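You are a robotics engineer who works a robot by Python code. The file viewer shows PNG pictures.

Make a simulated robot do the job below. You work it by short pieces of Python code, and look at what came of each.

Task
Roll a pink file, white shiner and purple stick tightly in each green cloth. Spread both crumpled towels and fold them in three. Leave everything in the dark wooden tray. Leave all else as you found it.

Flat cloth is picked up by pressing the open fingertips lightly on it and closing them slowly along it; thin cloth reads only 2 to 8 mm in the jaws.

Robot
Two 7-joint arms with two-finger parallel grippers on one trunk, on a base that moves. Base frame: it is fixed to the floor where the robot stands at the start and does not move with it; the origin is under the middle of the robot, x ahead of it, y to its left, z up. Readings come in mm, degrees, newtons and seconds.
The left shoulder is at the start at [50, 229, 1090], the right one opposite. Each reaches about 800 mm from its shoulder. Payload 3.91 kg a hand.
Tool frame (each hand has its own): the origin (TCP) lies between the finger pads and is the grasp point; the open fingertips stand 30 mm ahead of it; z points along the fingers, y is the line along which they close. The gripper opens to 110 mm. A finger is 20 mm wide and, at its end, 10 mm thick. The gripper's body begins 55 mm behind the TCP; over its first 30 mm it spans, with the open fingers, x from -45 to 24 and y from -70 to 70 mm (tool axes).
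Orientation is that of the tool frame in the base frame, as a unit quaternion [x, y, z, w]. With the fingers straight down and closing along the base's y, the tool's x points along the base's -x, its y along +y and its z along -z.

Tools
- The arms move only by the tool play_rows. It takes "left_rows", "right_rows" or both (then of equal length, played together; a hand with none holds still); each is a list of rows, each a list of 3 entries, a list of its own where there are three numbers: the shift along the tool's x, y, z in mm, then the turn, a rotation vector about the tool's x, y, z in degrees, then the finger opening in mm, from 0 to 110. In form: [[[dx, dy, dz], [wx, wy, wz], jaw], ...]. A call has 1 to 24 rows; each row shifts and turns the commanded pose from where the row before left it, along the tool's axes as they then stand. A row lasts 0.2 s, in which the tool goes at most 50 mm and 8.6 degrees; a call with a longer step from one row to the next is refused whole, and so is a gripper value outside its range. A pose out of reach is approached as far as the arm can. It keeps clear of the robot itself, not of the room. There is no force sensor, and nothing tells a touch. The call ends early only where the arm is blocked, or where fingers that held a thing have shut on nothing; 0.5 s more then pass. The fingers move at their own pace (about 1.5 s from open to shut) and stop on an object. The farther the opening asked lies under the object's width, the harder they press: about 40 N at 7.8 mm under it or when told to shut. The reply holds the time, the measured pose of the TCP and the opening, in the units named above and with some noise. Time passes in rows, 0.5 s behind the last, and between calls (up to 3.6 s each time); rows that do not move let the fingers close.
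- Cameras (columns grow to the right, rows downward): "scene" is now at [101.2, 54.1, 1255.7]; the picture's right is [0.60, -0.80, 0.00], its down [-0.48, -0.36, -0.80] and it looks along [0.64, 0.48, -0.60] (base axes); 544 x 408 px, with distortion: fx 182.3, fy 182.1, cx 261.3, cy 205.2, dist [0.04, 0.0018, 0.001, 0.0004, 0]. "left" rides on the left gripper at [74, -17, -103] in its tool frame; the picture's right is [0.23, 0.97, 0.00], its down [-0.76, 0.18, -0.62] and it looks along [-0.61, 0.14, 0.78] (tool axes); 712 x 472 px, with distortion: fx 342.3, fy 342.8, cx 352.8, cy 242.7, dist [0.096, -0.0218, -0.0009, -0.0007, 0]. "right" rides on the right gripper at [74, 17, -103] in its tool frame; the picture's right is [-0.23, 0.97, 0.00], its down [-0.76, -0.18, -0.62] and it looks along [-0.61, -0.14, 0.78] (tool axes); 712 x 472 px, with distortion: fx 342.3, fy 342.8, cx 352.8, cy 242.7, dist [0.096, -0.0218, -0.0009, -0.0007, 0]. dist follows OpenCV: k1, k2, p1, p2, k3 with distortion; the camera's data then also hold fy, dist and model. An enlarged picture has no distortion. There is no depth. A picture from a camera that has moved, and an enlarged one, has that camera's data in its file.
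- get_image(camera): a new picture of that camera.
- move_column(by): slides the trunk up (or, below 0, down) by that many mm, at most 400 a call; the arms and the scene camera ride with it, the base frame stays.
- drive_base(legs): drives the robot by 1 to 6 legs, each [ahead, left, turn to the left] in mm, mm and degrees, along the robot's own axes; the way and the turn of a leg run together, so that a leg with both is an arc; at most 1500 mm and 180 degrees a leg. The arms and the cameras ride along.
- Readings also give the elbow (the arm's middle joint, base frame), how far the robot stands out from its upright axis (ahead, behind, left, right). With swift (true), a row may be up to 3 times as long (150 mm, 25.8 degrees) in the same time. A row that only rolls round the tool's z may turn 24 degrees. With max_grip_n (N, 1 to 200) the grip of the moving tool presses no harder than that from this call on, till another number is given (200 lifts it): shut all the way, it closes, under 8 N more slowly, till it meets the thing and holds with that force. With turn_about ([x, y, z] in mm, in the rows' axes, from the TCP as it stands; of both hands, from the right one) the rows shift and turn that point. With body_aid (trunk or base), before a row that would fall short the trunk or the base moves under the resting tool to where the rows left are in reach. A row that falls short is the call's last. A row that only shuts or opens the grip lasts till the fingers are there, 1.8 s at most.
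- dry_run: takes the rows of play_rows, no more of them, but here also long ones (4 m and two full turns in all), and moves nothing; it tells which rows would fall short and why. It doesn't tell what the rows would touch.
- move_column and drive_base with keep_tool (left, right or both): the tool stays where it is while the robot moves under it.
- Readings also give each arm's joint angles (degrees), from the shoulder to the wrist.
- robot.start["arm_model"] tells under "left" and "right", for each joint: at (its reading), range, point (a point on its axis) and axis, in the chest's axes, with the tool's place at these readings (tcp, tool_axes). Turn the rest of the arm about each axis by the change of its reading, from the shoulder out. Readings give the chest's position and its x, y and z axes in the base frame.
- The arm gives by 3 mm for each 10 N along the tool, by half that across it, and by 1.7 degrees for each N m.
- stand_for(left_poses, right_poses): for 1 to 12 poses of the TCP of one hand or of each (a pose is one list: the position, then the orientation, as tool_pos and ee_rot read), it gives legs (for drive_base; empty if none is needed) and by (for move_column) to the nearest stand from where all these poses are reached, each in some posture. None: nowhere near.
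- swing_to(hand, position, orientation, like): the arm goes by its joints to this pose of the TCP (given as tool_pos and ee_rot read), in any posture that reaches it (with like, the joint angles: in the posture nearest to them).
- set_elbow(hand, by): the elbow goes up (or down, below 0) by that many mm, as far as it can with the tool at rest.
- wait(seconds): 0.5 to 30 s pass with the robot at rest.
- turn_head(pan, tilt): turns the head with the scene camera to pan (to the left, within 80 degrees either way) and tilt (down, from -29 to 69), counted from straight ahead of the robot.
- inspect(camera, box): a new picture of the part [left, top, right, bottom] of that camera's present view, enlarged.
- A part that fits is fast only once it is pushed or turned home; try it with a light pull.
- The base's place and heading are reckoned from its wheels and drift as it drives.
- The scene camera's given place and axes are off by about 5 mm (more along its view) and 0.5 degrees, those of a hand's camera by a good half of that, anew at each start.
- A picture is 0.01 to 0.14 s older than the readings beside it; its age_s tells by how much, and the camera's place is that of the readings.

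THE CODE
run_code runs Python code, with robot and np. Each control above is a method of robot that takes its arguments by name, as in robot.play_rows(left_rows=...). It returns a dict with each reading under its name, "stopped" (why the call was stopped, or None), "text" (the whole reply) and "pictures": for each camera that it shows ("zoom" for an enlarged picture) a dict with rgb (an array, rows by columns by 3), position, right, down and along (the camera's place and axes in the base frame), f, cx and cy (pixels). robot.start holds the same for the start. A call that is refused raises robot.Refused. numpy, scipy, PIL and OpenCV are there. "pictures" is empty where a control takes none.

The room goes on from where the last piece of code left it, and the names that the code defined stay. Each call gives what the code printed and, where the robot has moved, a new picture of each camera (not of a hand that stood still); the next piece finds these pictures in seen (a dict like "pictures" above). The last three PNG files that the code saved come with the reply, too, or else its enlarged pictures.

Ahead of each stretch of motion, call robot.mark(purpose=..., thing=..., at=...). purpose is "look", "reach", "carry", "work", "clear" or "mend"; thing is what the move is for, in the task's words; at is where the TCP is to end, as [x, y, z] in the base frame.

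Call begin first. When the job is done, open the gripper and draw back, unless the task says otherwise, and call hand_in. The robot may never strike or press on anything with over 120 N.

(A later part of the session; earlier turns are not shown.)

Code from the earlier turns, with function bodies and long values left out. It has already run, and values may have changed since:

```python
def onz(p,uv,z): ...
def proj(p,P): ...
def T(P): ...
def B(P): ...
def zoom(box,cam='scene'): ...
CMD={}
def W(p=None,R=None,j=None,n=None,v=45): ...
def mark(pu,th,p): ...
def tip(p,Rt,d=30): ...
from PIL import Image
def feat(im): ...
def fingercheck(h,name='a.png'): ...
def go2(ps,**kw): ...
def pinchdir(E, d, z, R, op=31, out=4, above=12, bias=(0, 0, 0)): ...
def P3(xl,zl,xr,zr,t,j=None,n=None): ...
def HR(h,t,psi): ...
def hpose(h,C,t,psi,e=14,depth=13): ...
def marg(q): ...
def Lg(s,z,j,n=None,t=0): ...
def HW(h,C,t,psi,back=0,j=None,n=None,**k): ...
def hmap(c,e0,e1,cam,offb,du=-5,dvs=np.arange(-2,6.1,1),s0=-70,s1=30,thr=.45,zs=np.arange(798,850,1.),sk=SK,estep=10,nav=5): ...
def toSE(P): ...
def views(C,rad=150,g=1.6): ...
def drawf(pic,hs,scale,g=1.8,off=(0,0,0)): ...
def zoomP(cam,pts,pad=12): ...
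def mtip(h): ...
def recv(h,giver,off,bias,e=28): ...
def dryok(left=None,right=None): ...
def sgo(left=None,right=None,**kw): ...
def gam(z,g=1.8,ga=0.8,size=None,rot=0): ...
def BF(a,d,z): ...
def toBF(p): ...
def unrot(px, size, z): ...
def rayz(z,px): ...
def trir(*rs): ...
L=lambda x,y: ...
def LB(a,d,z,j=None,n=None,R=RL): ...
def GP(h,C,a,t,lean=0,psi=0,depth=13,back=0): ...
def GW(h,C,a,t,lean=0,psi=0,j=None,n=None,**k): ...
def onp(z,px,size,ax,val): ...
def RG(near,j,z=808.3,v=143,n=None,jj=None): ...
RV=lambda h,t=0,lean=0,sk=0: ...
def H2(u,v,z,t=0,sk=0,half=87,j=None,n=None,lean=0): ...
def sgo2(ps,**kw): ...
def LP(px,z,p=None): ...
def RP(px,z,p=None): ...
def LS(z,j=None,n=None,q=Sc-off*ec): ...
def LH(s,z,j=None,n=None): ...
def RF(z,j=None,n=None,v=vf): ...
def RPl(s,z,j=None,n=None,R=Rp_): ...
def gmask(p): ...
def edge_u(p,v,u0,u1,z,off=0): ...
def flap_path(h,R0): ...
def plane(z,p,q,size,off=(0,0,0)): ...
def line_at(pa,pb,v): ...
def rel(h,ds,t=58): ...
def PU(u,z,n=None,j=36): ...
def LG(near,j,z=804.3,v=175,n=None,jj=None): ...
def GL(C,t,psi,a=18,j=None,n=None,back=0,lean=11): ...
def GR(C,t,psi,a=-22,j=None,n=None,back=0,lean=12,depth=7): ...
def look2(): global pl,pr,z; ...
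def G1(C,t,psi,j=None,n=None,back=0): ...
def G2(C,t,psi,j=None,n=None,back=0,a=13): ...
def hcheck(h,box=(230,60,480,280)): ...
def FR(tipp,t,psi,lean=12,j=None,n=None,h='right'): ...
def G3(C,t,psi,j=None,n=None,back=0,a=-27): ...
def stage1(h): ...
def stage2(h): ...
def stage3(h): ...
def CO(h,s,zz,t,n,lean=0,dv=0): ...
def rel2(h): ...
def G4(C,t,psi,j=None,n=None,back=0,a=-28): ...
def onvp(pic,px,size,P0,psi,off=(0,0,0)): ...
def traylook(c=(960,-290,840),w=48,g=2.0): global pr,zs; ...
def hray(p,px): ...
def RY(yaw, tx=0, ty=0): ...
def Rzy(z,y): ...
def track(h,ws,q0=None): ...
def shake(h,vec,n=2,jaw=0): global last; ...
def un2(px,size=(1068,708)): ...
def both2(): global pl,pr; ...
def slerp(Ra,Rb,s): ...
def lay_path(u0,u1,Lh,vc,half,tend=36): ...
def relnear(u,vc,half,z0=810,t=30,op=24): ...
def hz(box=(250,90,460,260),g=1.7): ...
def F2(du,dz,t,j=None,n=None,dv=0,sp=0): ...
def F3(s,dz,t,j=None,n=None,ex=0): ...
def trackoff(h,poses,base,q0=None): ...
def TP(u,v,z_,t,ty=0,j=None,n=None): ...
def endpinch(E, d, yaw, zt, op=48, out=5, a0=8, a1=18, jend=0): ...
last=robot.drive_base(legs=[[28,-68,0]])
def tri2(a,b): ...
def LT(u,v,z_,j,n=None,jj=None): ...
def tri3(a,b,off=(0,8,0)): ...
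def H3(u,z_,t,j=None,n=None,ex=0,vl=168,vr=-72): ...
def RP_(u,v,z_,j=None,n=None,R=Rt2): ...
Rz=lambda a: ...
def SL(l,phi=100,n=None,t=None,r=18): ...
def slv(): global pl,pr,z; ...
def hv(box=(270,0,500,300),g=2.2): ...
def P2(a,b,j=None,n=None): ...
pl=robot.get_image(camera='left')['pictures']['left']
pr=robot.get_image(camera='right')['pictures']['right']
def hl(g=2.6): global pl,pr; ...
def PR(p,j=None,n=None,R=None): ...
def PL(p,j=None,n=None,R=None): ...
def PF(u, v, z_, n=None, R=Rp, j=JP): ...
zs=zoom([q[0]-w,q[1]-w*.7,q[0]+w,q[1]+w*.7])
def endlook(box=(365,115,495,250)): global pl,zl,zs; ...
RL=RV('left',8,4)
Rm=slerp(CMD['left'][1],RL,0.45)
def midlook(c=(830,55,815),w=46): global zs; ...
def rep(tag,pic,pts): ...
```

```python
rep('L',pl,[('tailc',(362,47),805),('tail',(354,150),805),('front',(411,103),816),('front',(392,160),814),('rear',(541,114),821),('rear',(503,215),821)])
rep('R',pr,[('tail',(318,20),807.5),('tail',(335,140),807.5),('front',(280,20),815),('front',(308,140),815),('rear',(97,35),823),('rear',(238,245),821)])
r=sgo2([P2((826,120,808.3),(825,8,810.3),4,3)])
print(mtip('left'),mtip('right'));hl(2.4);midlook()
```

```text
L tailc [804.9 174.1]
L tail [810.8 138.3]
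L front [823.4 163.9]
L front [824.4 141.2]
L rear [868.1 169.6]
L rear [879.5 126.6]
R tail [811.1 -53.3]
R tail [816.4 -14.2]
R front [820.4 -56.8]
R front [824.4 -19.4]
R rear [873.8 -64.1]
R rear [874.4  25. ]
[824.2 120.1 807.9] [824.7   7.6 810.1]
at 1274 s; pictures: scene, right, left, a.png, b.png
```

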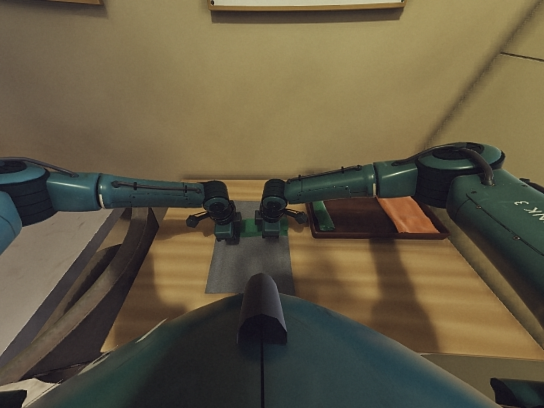

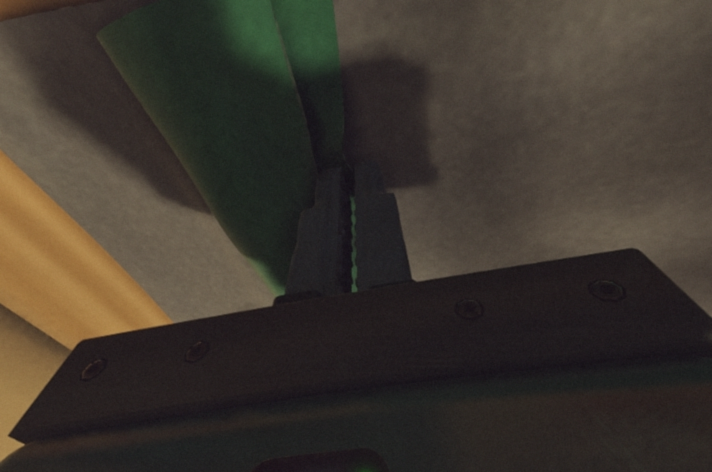

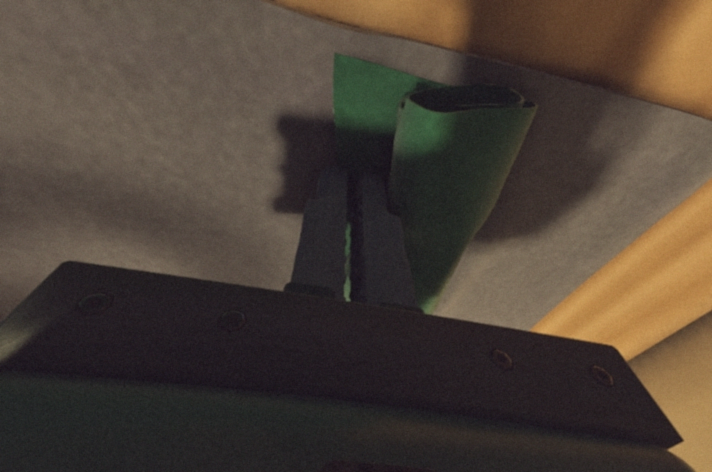

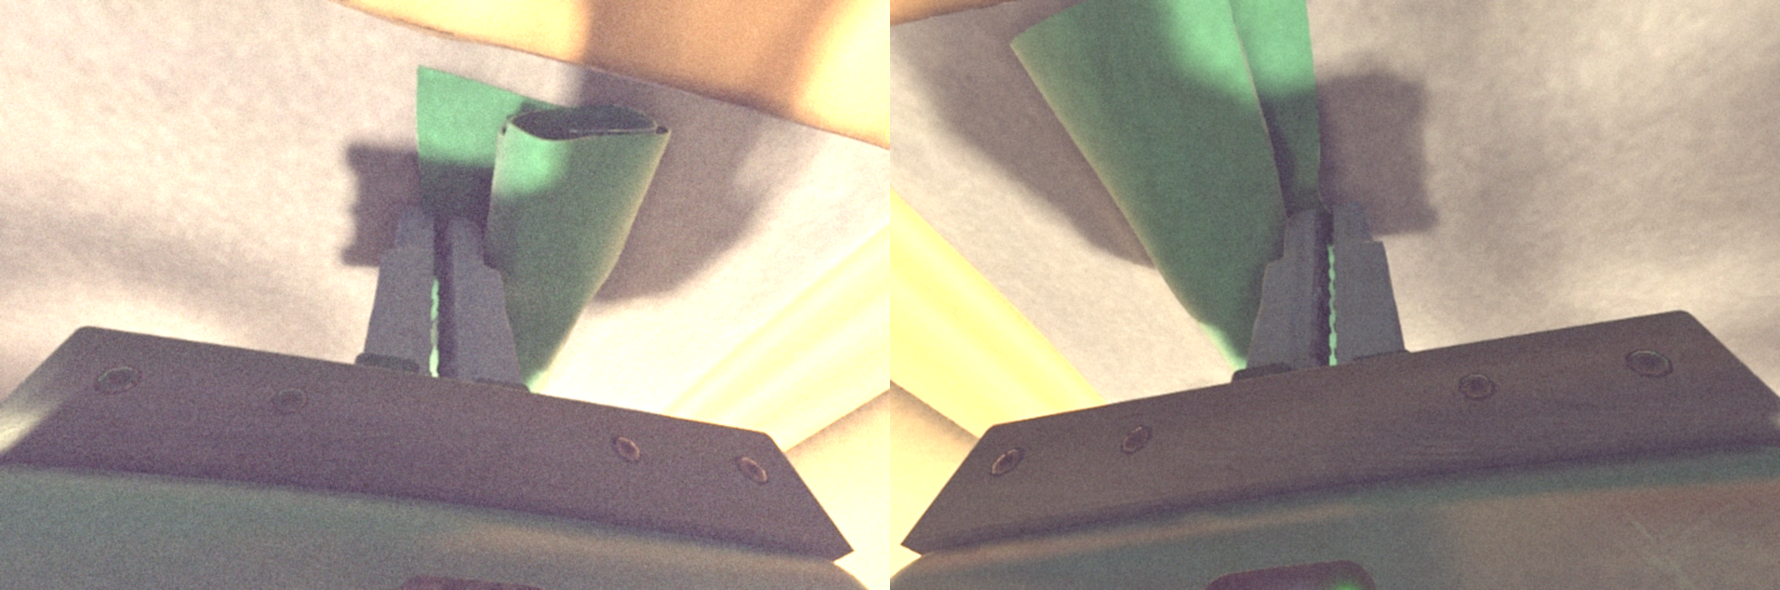

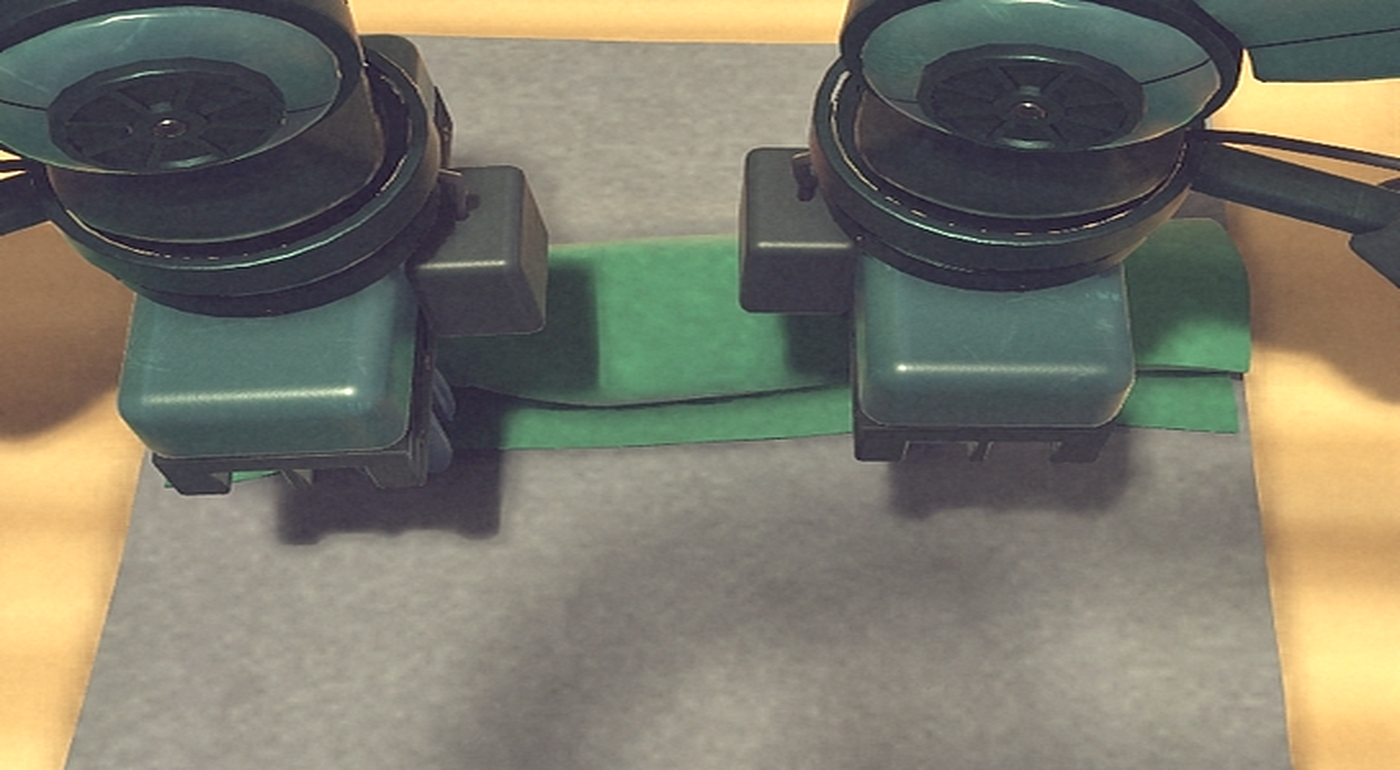

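```python
r=sgo2([P2((826,120,808.3),(823,8,813.5),4,2),P2((830,120,808.5),(835,8,813.5),4,3)])
print(mtip('left'),mtip('right'));hl(2.4);midlook()
zl=zoom([290,110,430,230],'left');zr=zoom([270,110,410,230],'right')
Image.fromarray(np.hstack([np.array(gam(p,4.0,0.75,size=(700,600))) for p in(zl,zr)])).save('c.png')
```

```text
[828.1 120.3 808. ] [835.1   8.2 813.7]
at 1277 s; pictures: scene, right, left, a.png, b.png, c.png
```

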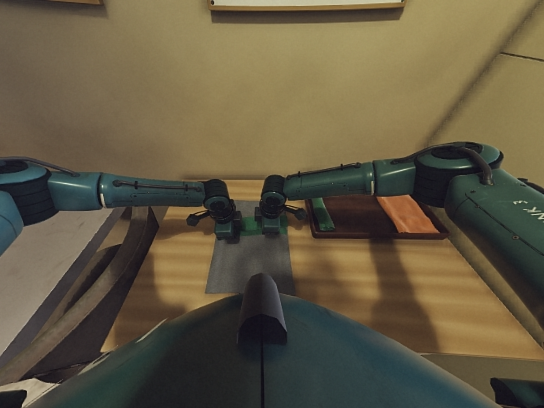

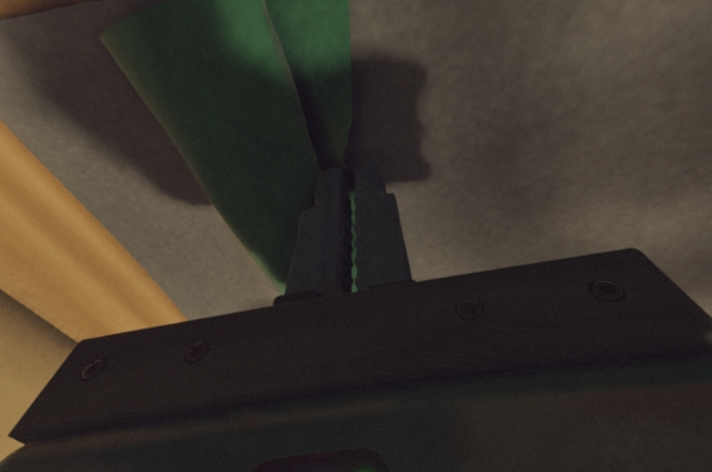

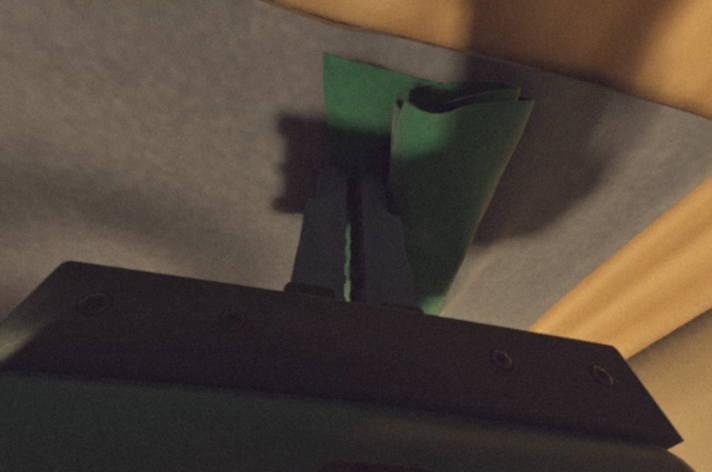

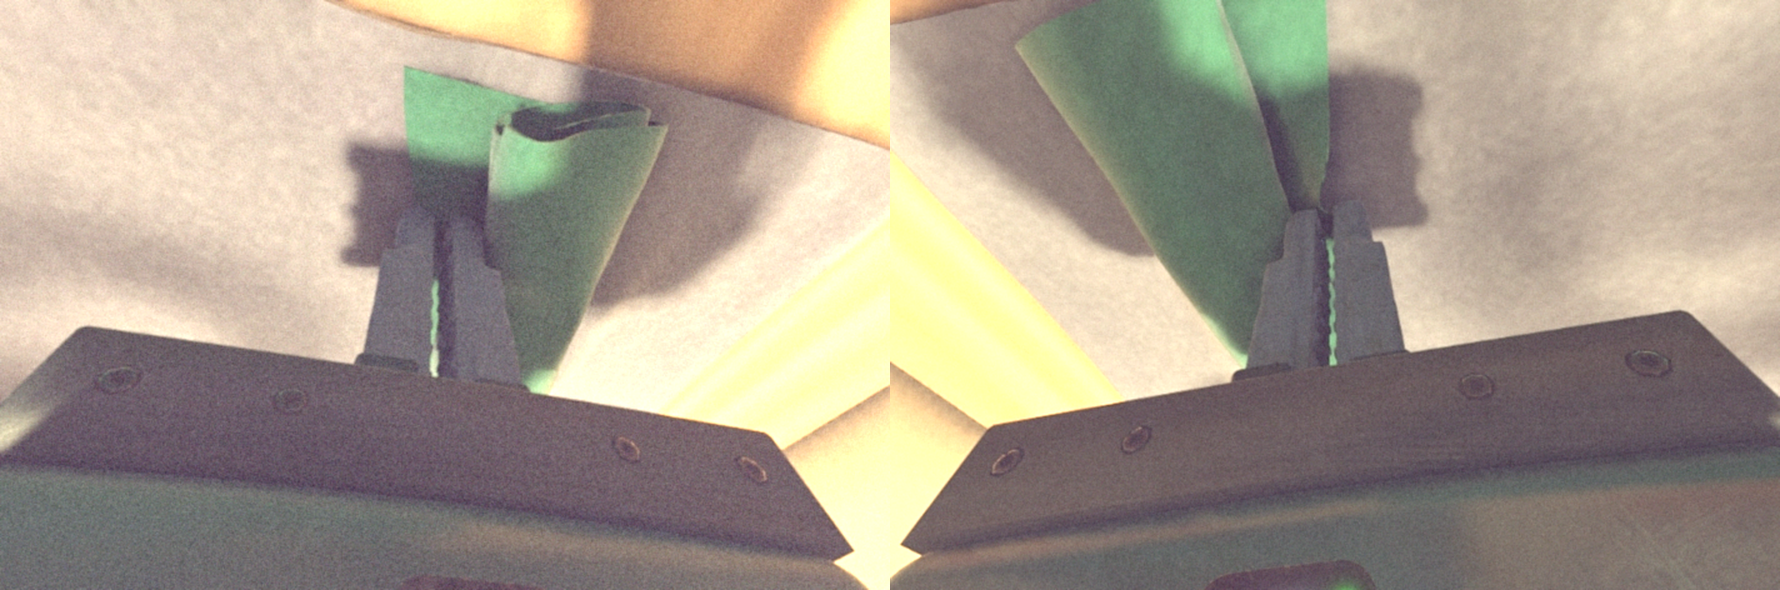

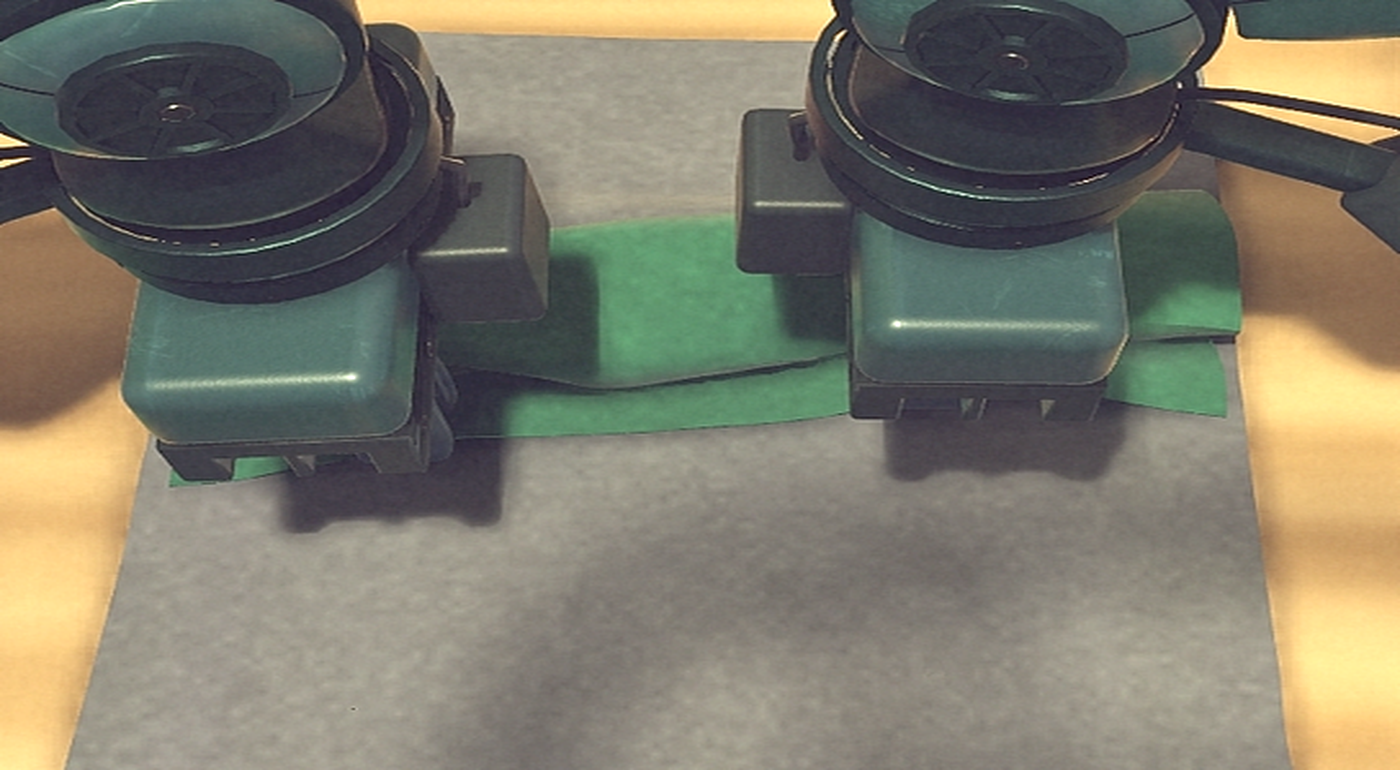

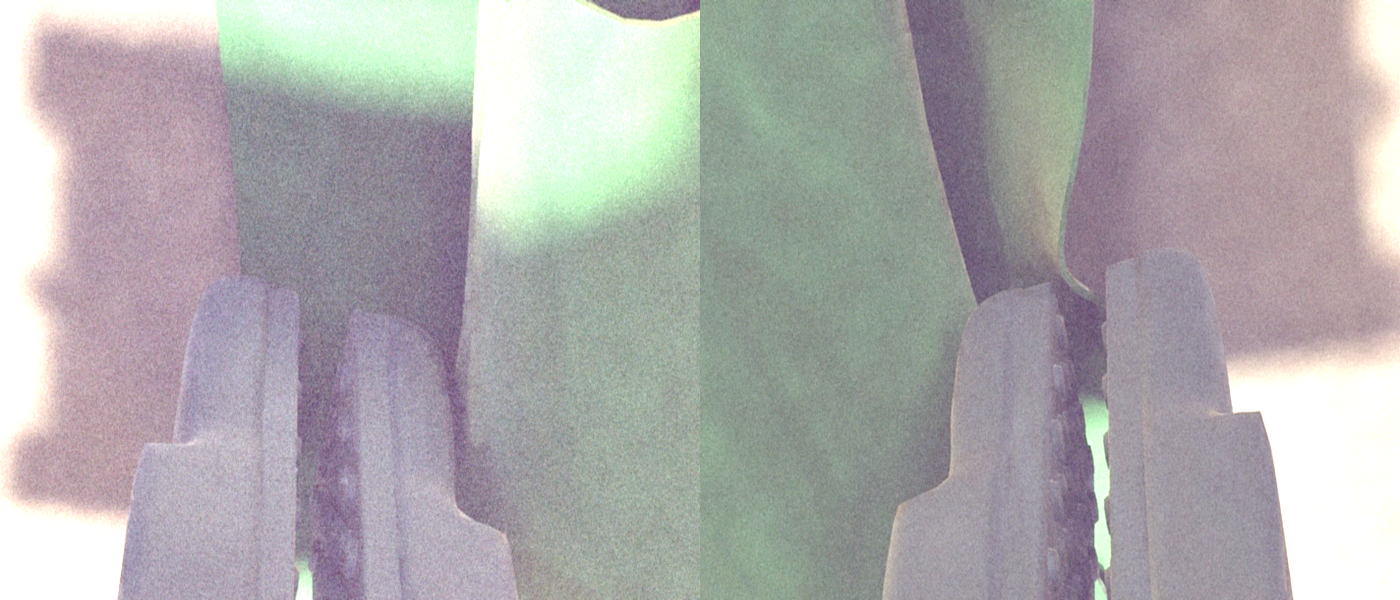

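```python
mark('mend','green cloth 2 tail',(836,8,812))
r=sgo(right=[PR((828,8,813.5),17,3),PR((828,8,824),17,2),PR((835,8,822),2,4),PR((837,8,813),2,2)])
print(mtip('left'),mtip('right'),last['right_finger_gap']);hl(2.4)
def tipz():
    zl=zoom([290,110,430,230],'left');zr=zoom([270,110,410,230],'right')
    Image.fromarray(np.hstack([np.array(gam(p,4.0,0.75,size=(700,600))) for p in(zl,zr)])).save('c.png')
tipz()
```

```text
[828.1 120.3 808. ] [837.3   8.  813. ] 0.0
at 1279 s; pictures: scene, right, a.png, c.png
```

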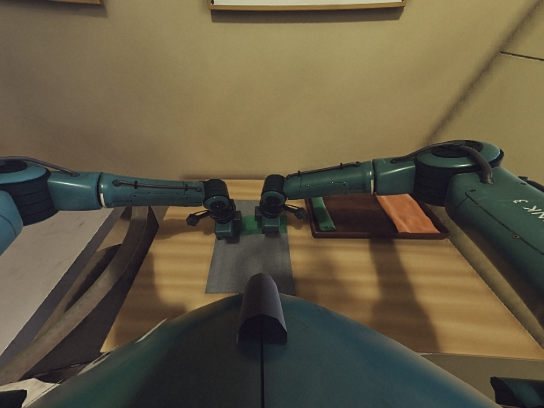

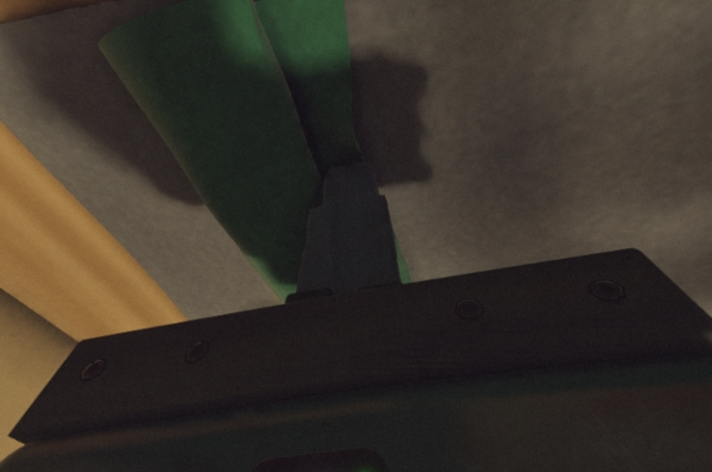

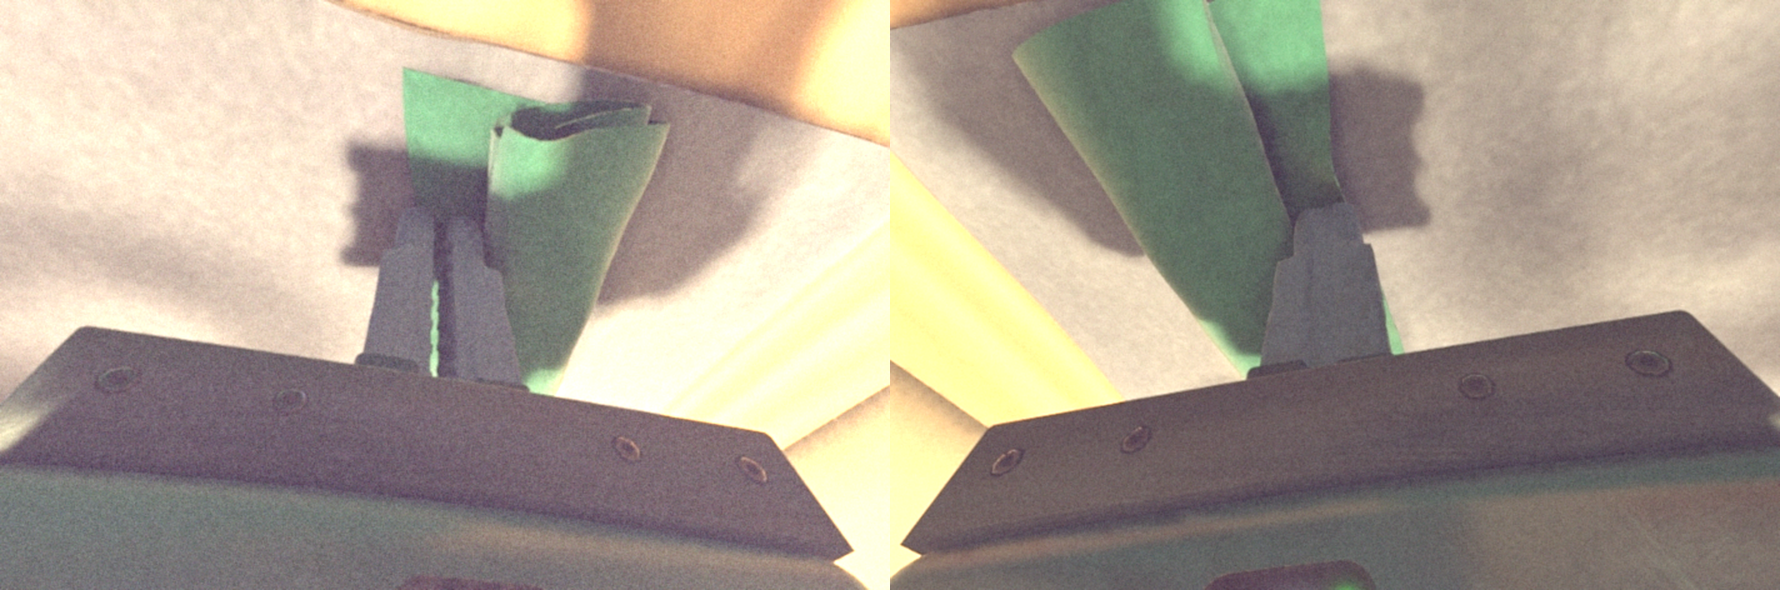

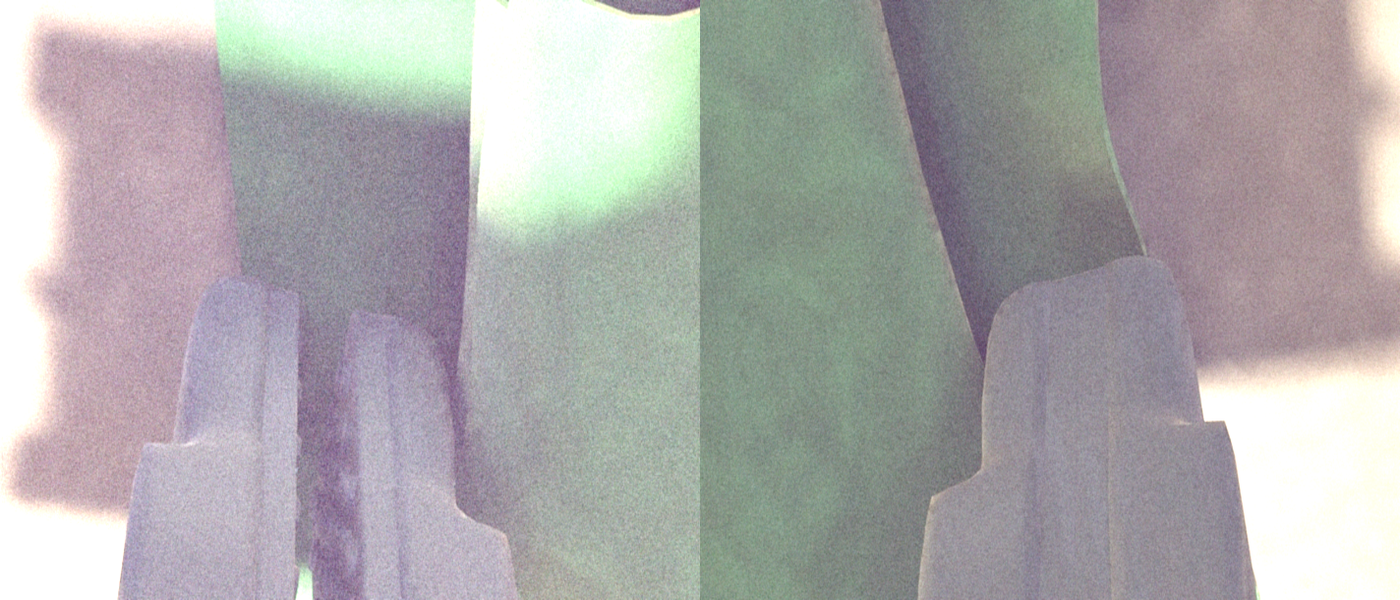

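```python
def CIN(jl,jr,t,n,zl_=802.8,zr_=805.3,ul=823.5,ur=833.3):
    out=[]
    for h,j,un,v,zn in(('left',jl,ul,120,zl_),('right',jr,ur,8,zr_)):
        R=RV(h,t,4);s=j/2+4
        out.append(W(tip(np.array([un+s*np.cos(np.radians(t)),v,zn+s*np.sin(np.radians(t))]),R),R,j,n=n))
    return tuple(out)
mark('work','green cloth roll 2',(847,8,807))
w0=CIN(4,0,8,2);w0[0]['j']=None;w0[1]['j']=None
r=sgo2([w0,CIN(13,13,8,2),CIN(17,17,8,2),CIN(21,21,8,2)])
print(mtip('left'),mtip('right'),last['left_finger_gap'],last['right_finger_gap']);hl(2.4);midlook()
```

```text
[835.5 119.9 805.2] [847.6   8.3 807.9] 21.3 20.8
at 1282 s; pictures: scene, right, left, a.png, b.png
```

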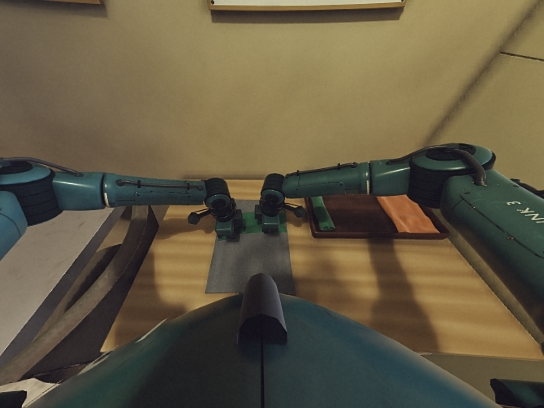

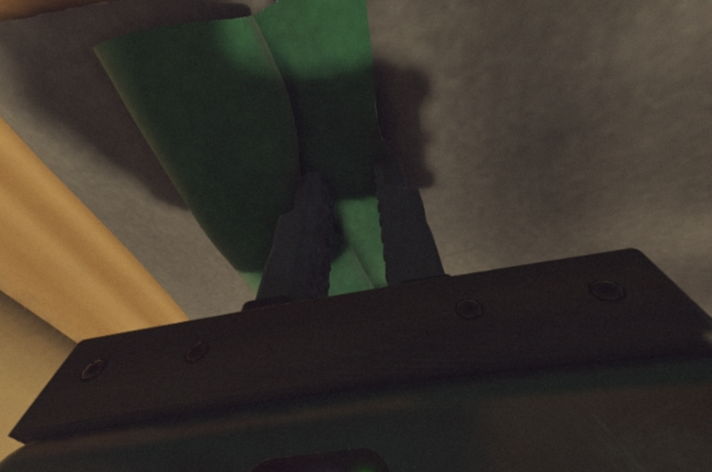

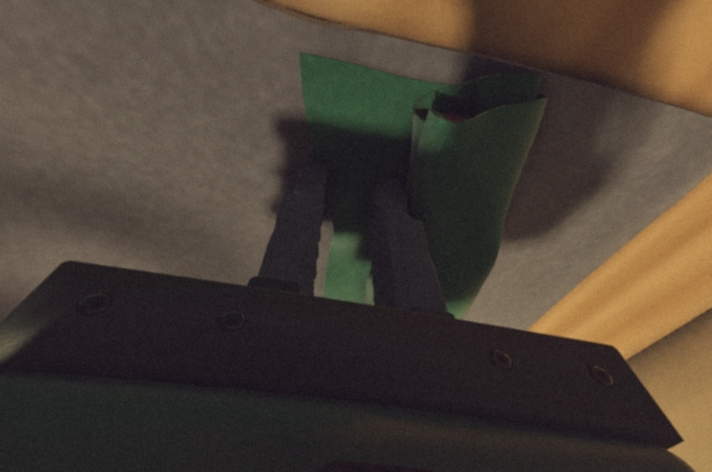

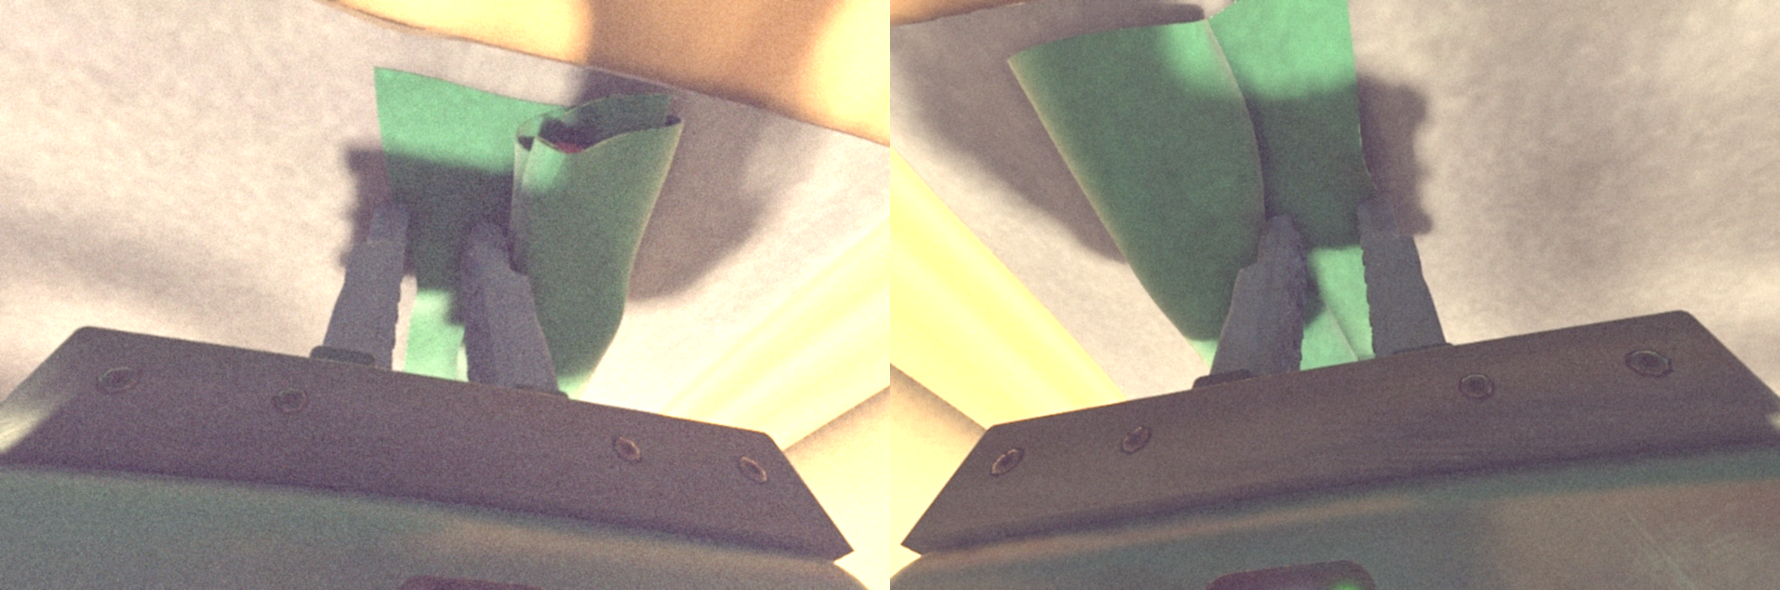

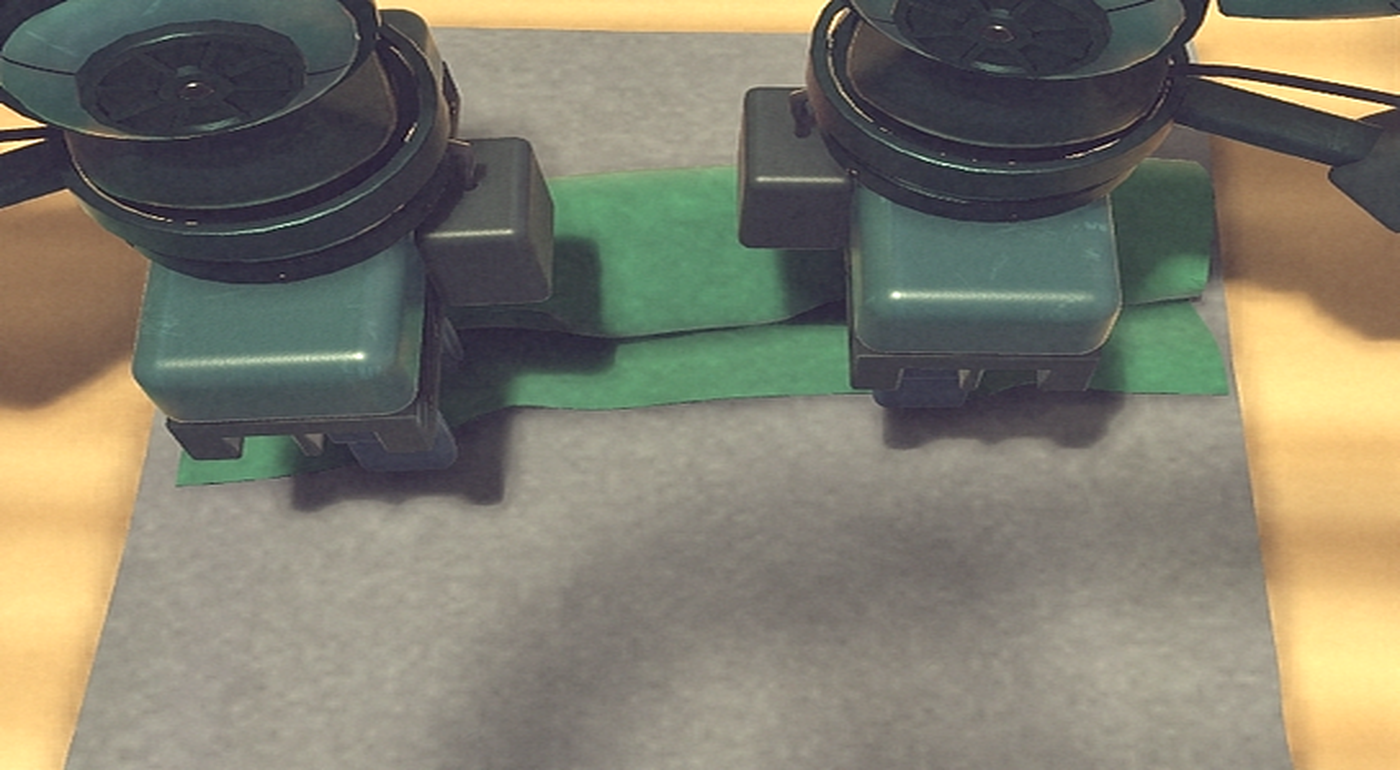

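```python
rep('L',pl,[('tailc',(300,53),805),('front',(414,105),816),('front',(409,180),814),('rear',(546,98),821),('rear',(505,200),821),('rear',(497,260),821),('rear',(472,300),821),('midfront',(369,285),814)])
rep('R',pr,[('tail',(370,40),807.5),('tail',(378,130),807.5),('front',(255,20),815),('front',(298,140),815),('rear',(95,48),823),('rear',(180,195),823),('rear',(235,268),823),('midfront',(370,275),815)])
zl=zoom([390,55,570,175],'left');gam(zl,3.0,0.75,size=(1080,720)).save('a.png')
```

```text
L tailc [807.3 168.9]
L front [845.6 164.2]
L front [855.  135.1]
L rear [886.1 175.1]
L rear [895.2 135.8]
L rear [911.1 102. ]
L rear [913.5  70.6]
L midfront [856.   69.4]
R tail [829.4 -45.2]
R tail [831.9 -16.1]
R front [860.6 -58.1]
R front [860.8 -20.8]
R rear [908.5 -61.1]
R rear [915.2  -8.6]
R rear [913.3  36.6]
R midfront [848.7  57.1]
at 1286 s; pictures: a.png
```

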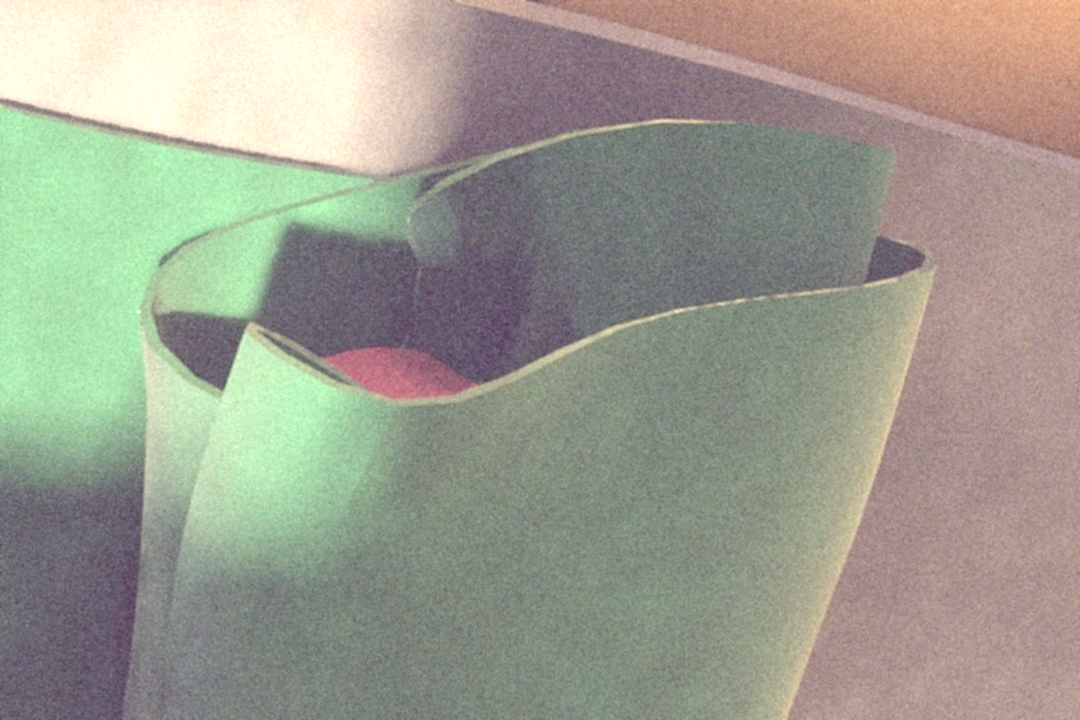

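```python
mark('reach','green cloth roll 2',(832,60,814))
RL=RV('left',8,4);RRr=RV('right',8,4);a=RV('left',-3,0,0);b=RV('right',-3,0,0)
r=sgo2([P2((835,120,809.5),(846,8,812),None,1),P2((828,120,816),(838,8,818),None,2)])
Rc=RV('right',8,0)
r=sgo(left=[PL((826,135,850),28,2),PL((880,200,885),37,3,RV('left',2,2)),PL((955,215,880),37,4,a)],
      right=[PR((832,18,836),12,2),PR((828,52,834),0,4,Rc),PR((828,60,818),0,3,Rc)])
print(mtip('left'),mtip('right'),last['left_finger_gap'],last['right_finger_gap']);hl(2.2);midlook((860,55,815))
```

```text
[952.8 214.9 879.7] [828.   60.2 817.4] 37.2 0.0
at 1289 s; pictures: scene, right, left, a.png, b.png
```

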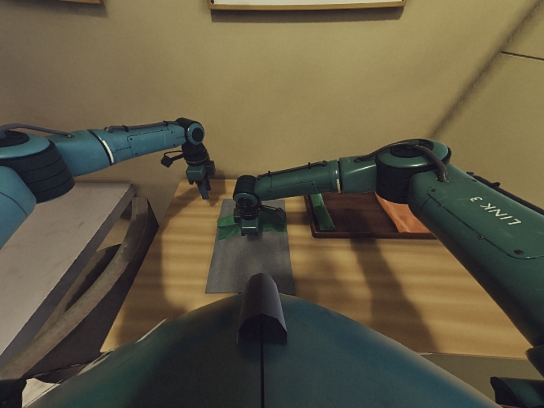

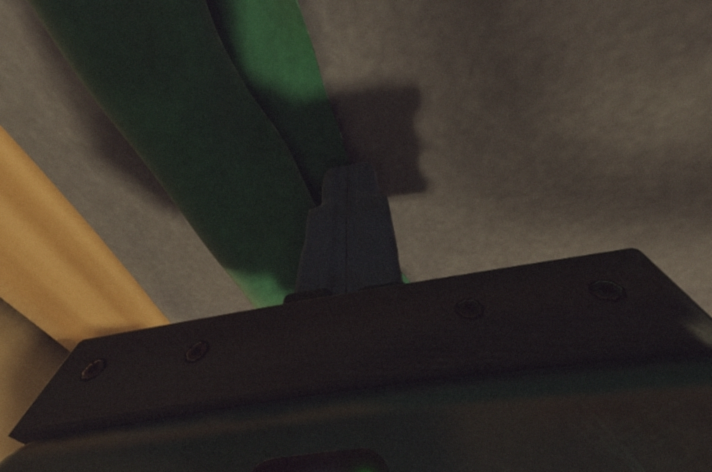

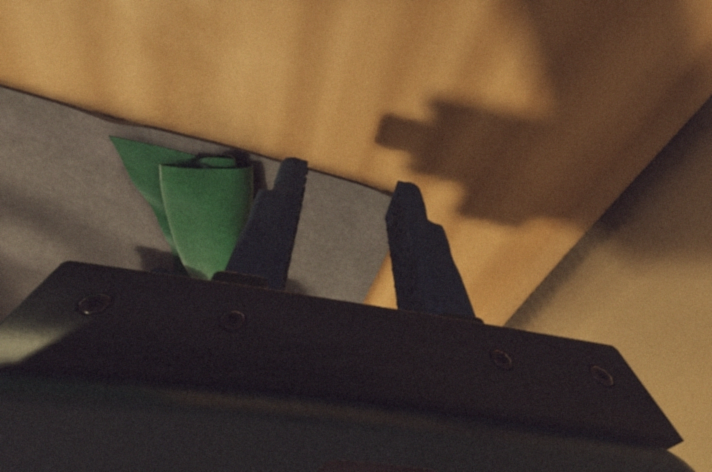

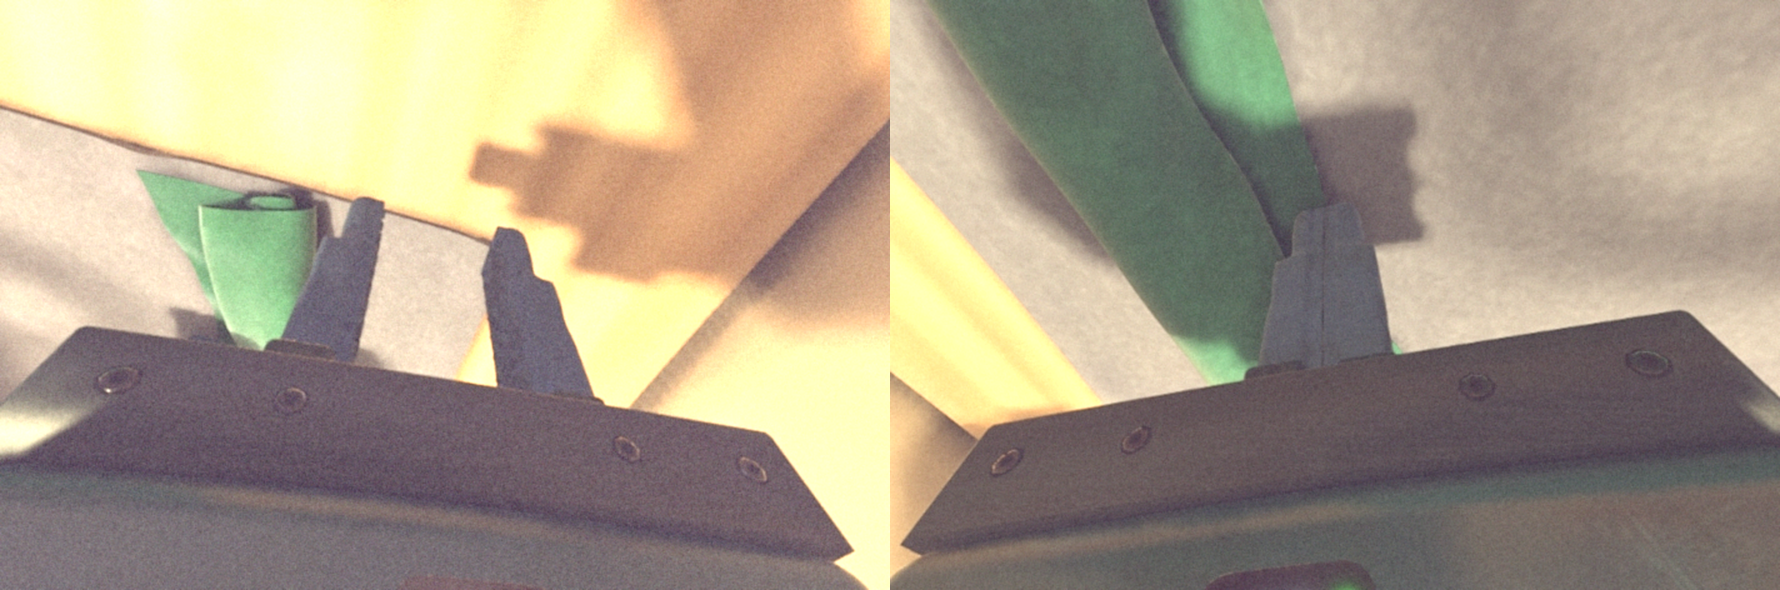

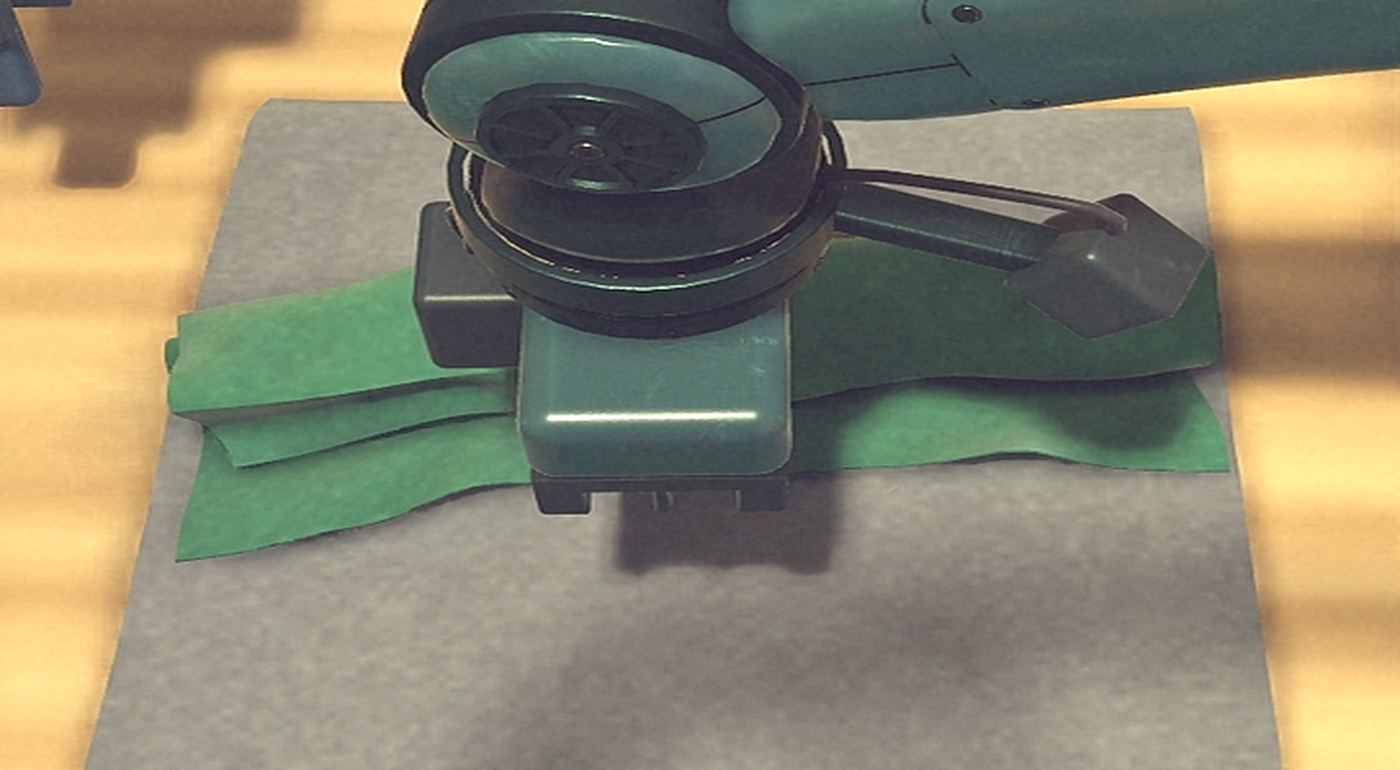

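```python
rep('R',pr,[('tail',(343,150),807.5),('front',(290,160),815),('rear',(170,200),823),('rear',(225,268),823)])
mark('work','green cloth roll 2',(853,60,807))
def C1(j,n,un,zn=805.0,t=8,v=60,setj=True):
    R=RV('right',t,0);s=j/2+4
    return W(tip(np.array([un+s*np.cos(np.radians(t)),v,zn+s*np.sin(np.radians(t))]),R),R,j if setj else None,n=n)
r=sgo(right=[PR((836,60,813),None,2,Rc),PR((846,60,812),None,2,Rc),C1(0,2,843,setj=False),C1(13,2,843),C1(17,2,843)])
print(mtip('right'),last['right_finger_gap']);hl(2.2);midlook((860,55,815))
```

```text
R tail [830.6  46.3]
R front [852.4  43.8]
R rear [912.2  51.2]
R rear [906.9  95.5]
[854.6  59.7 807.8] 16.9
at 1292 s; pictures: scene, right, a.png, b.png
```

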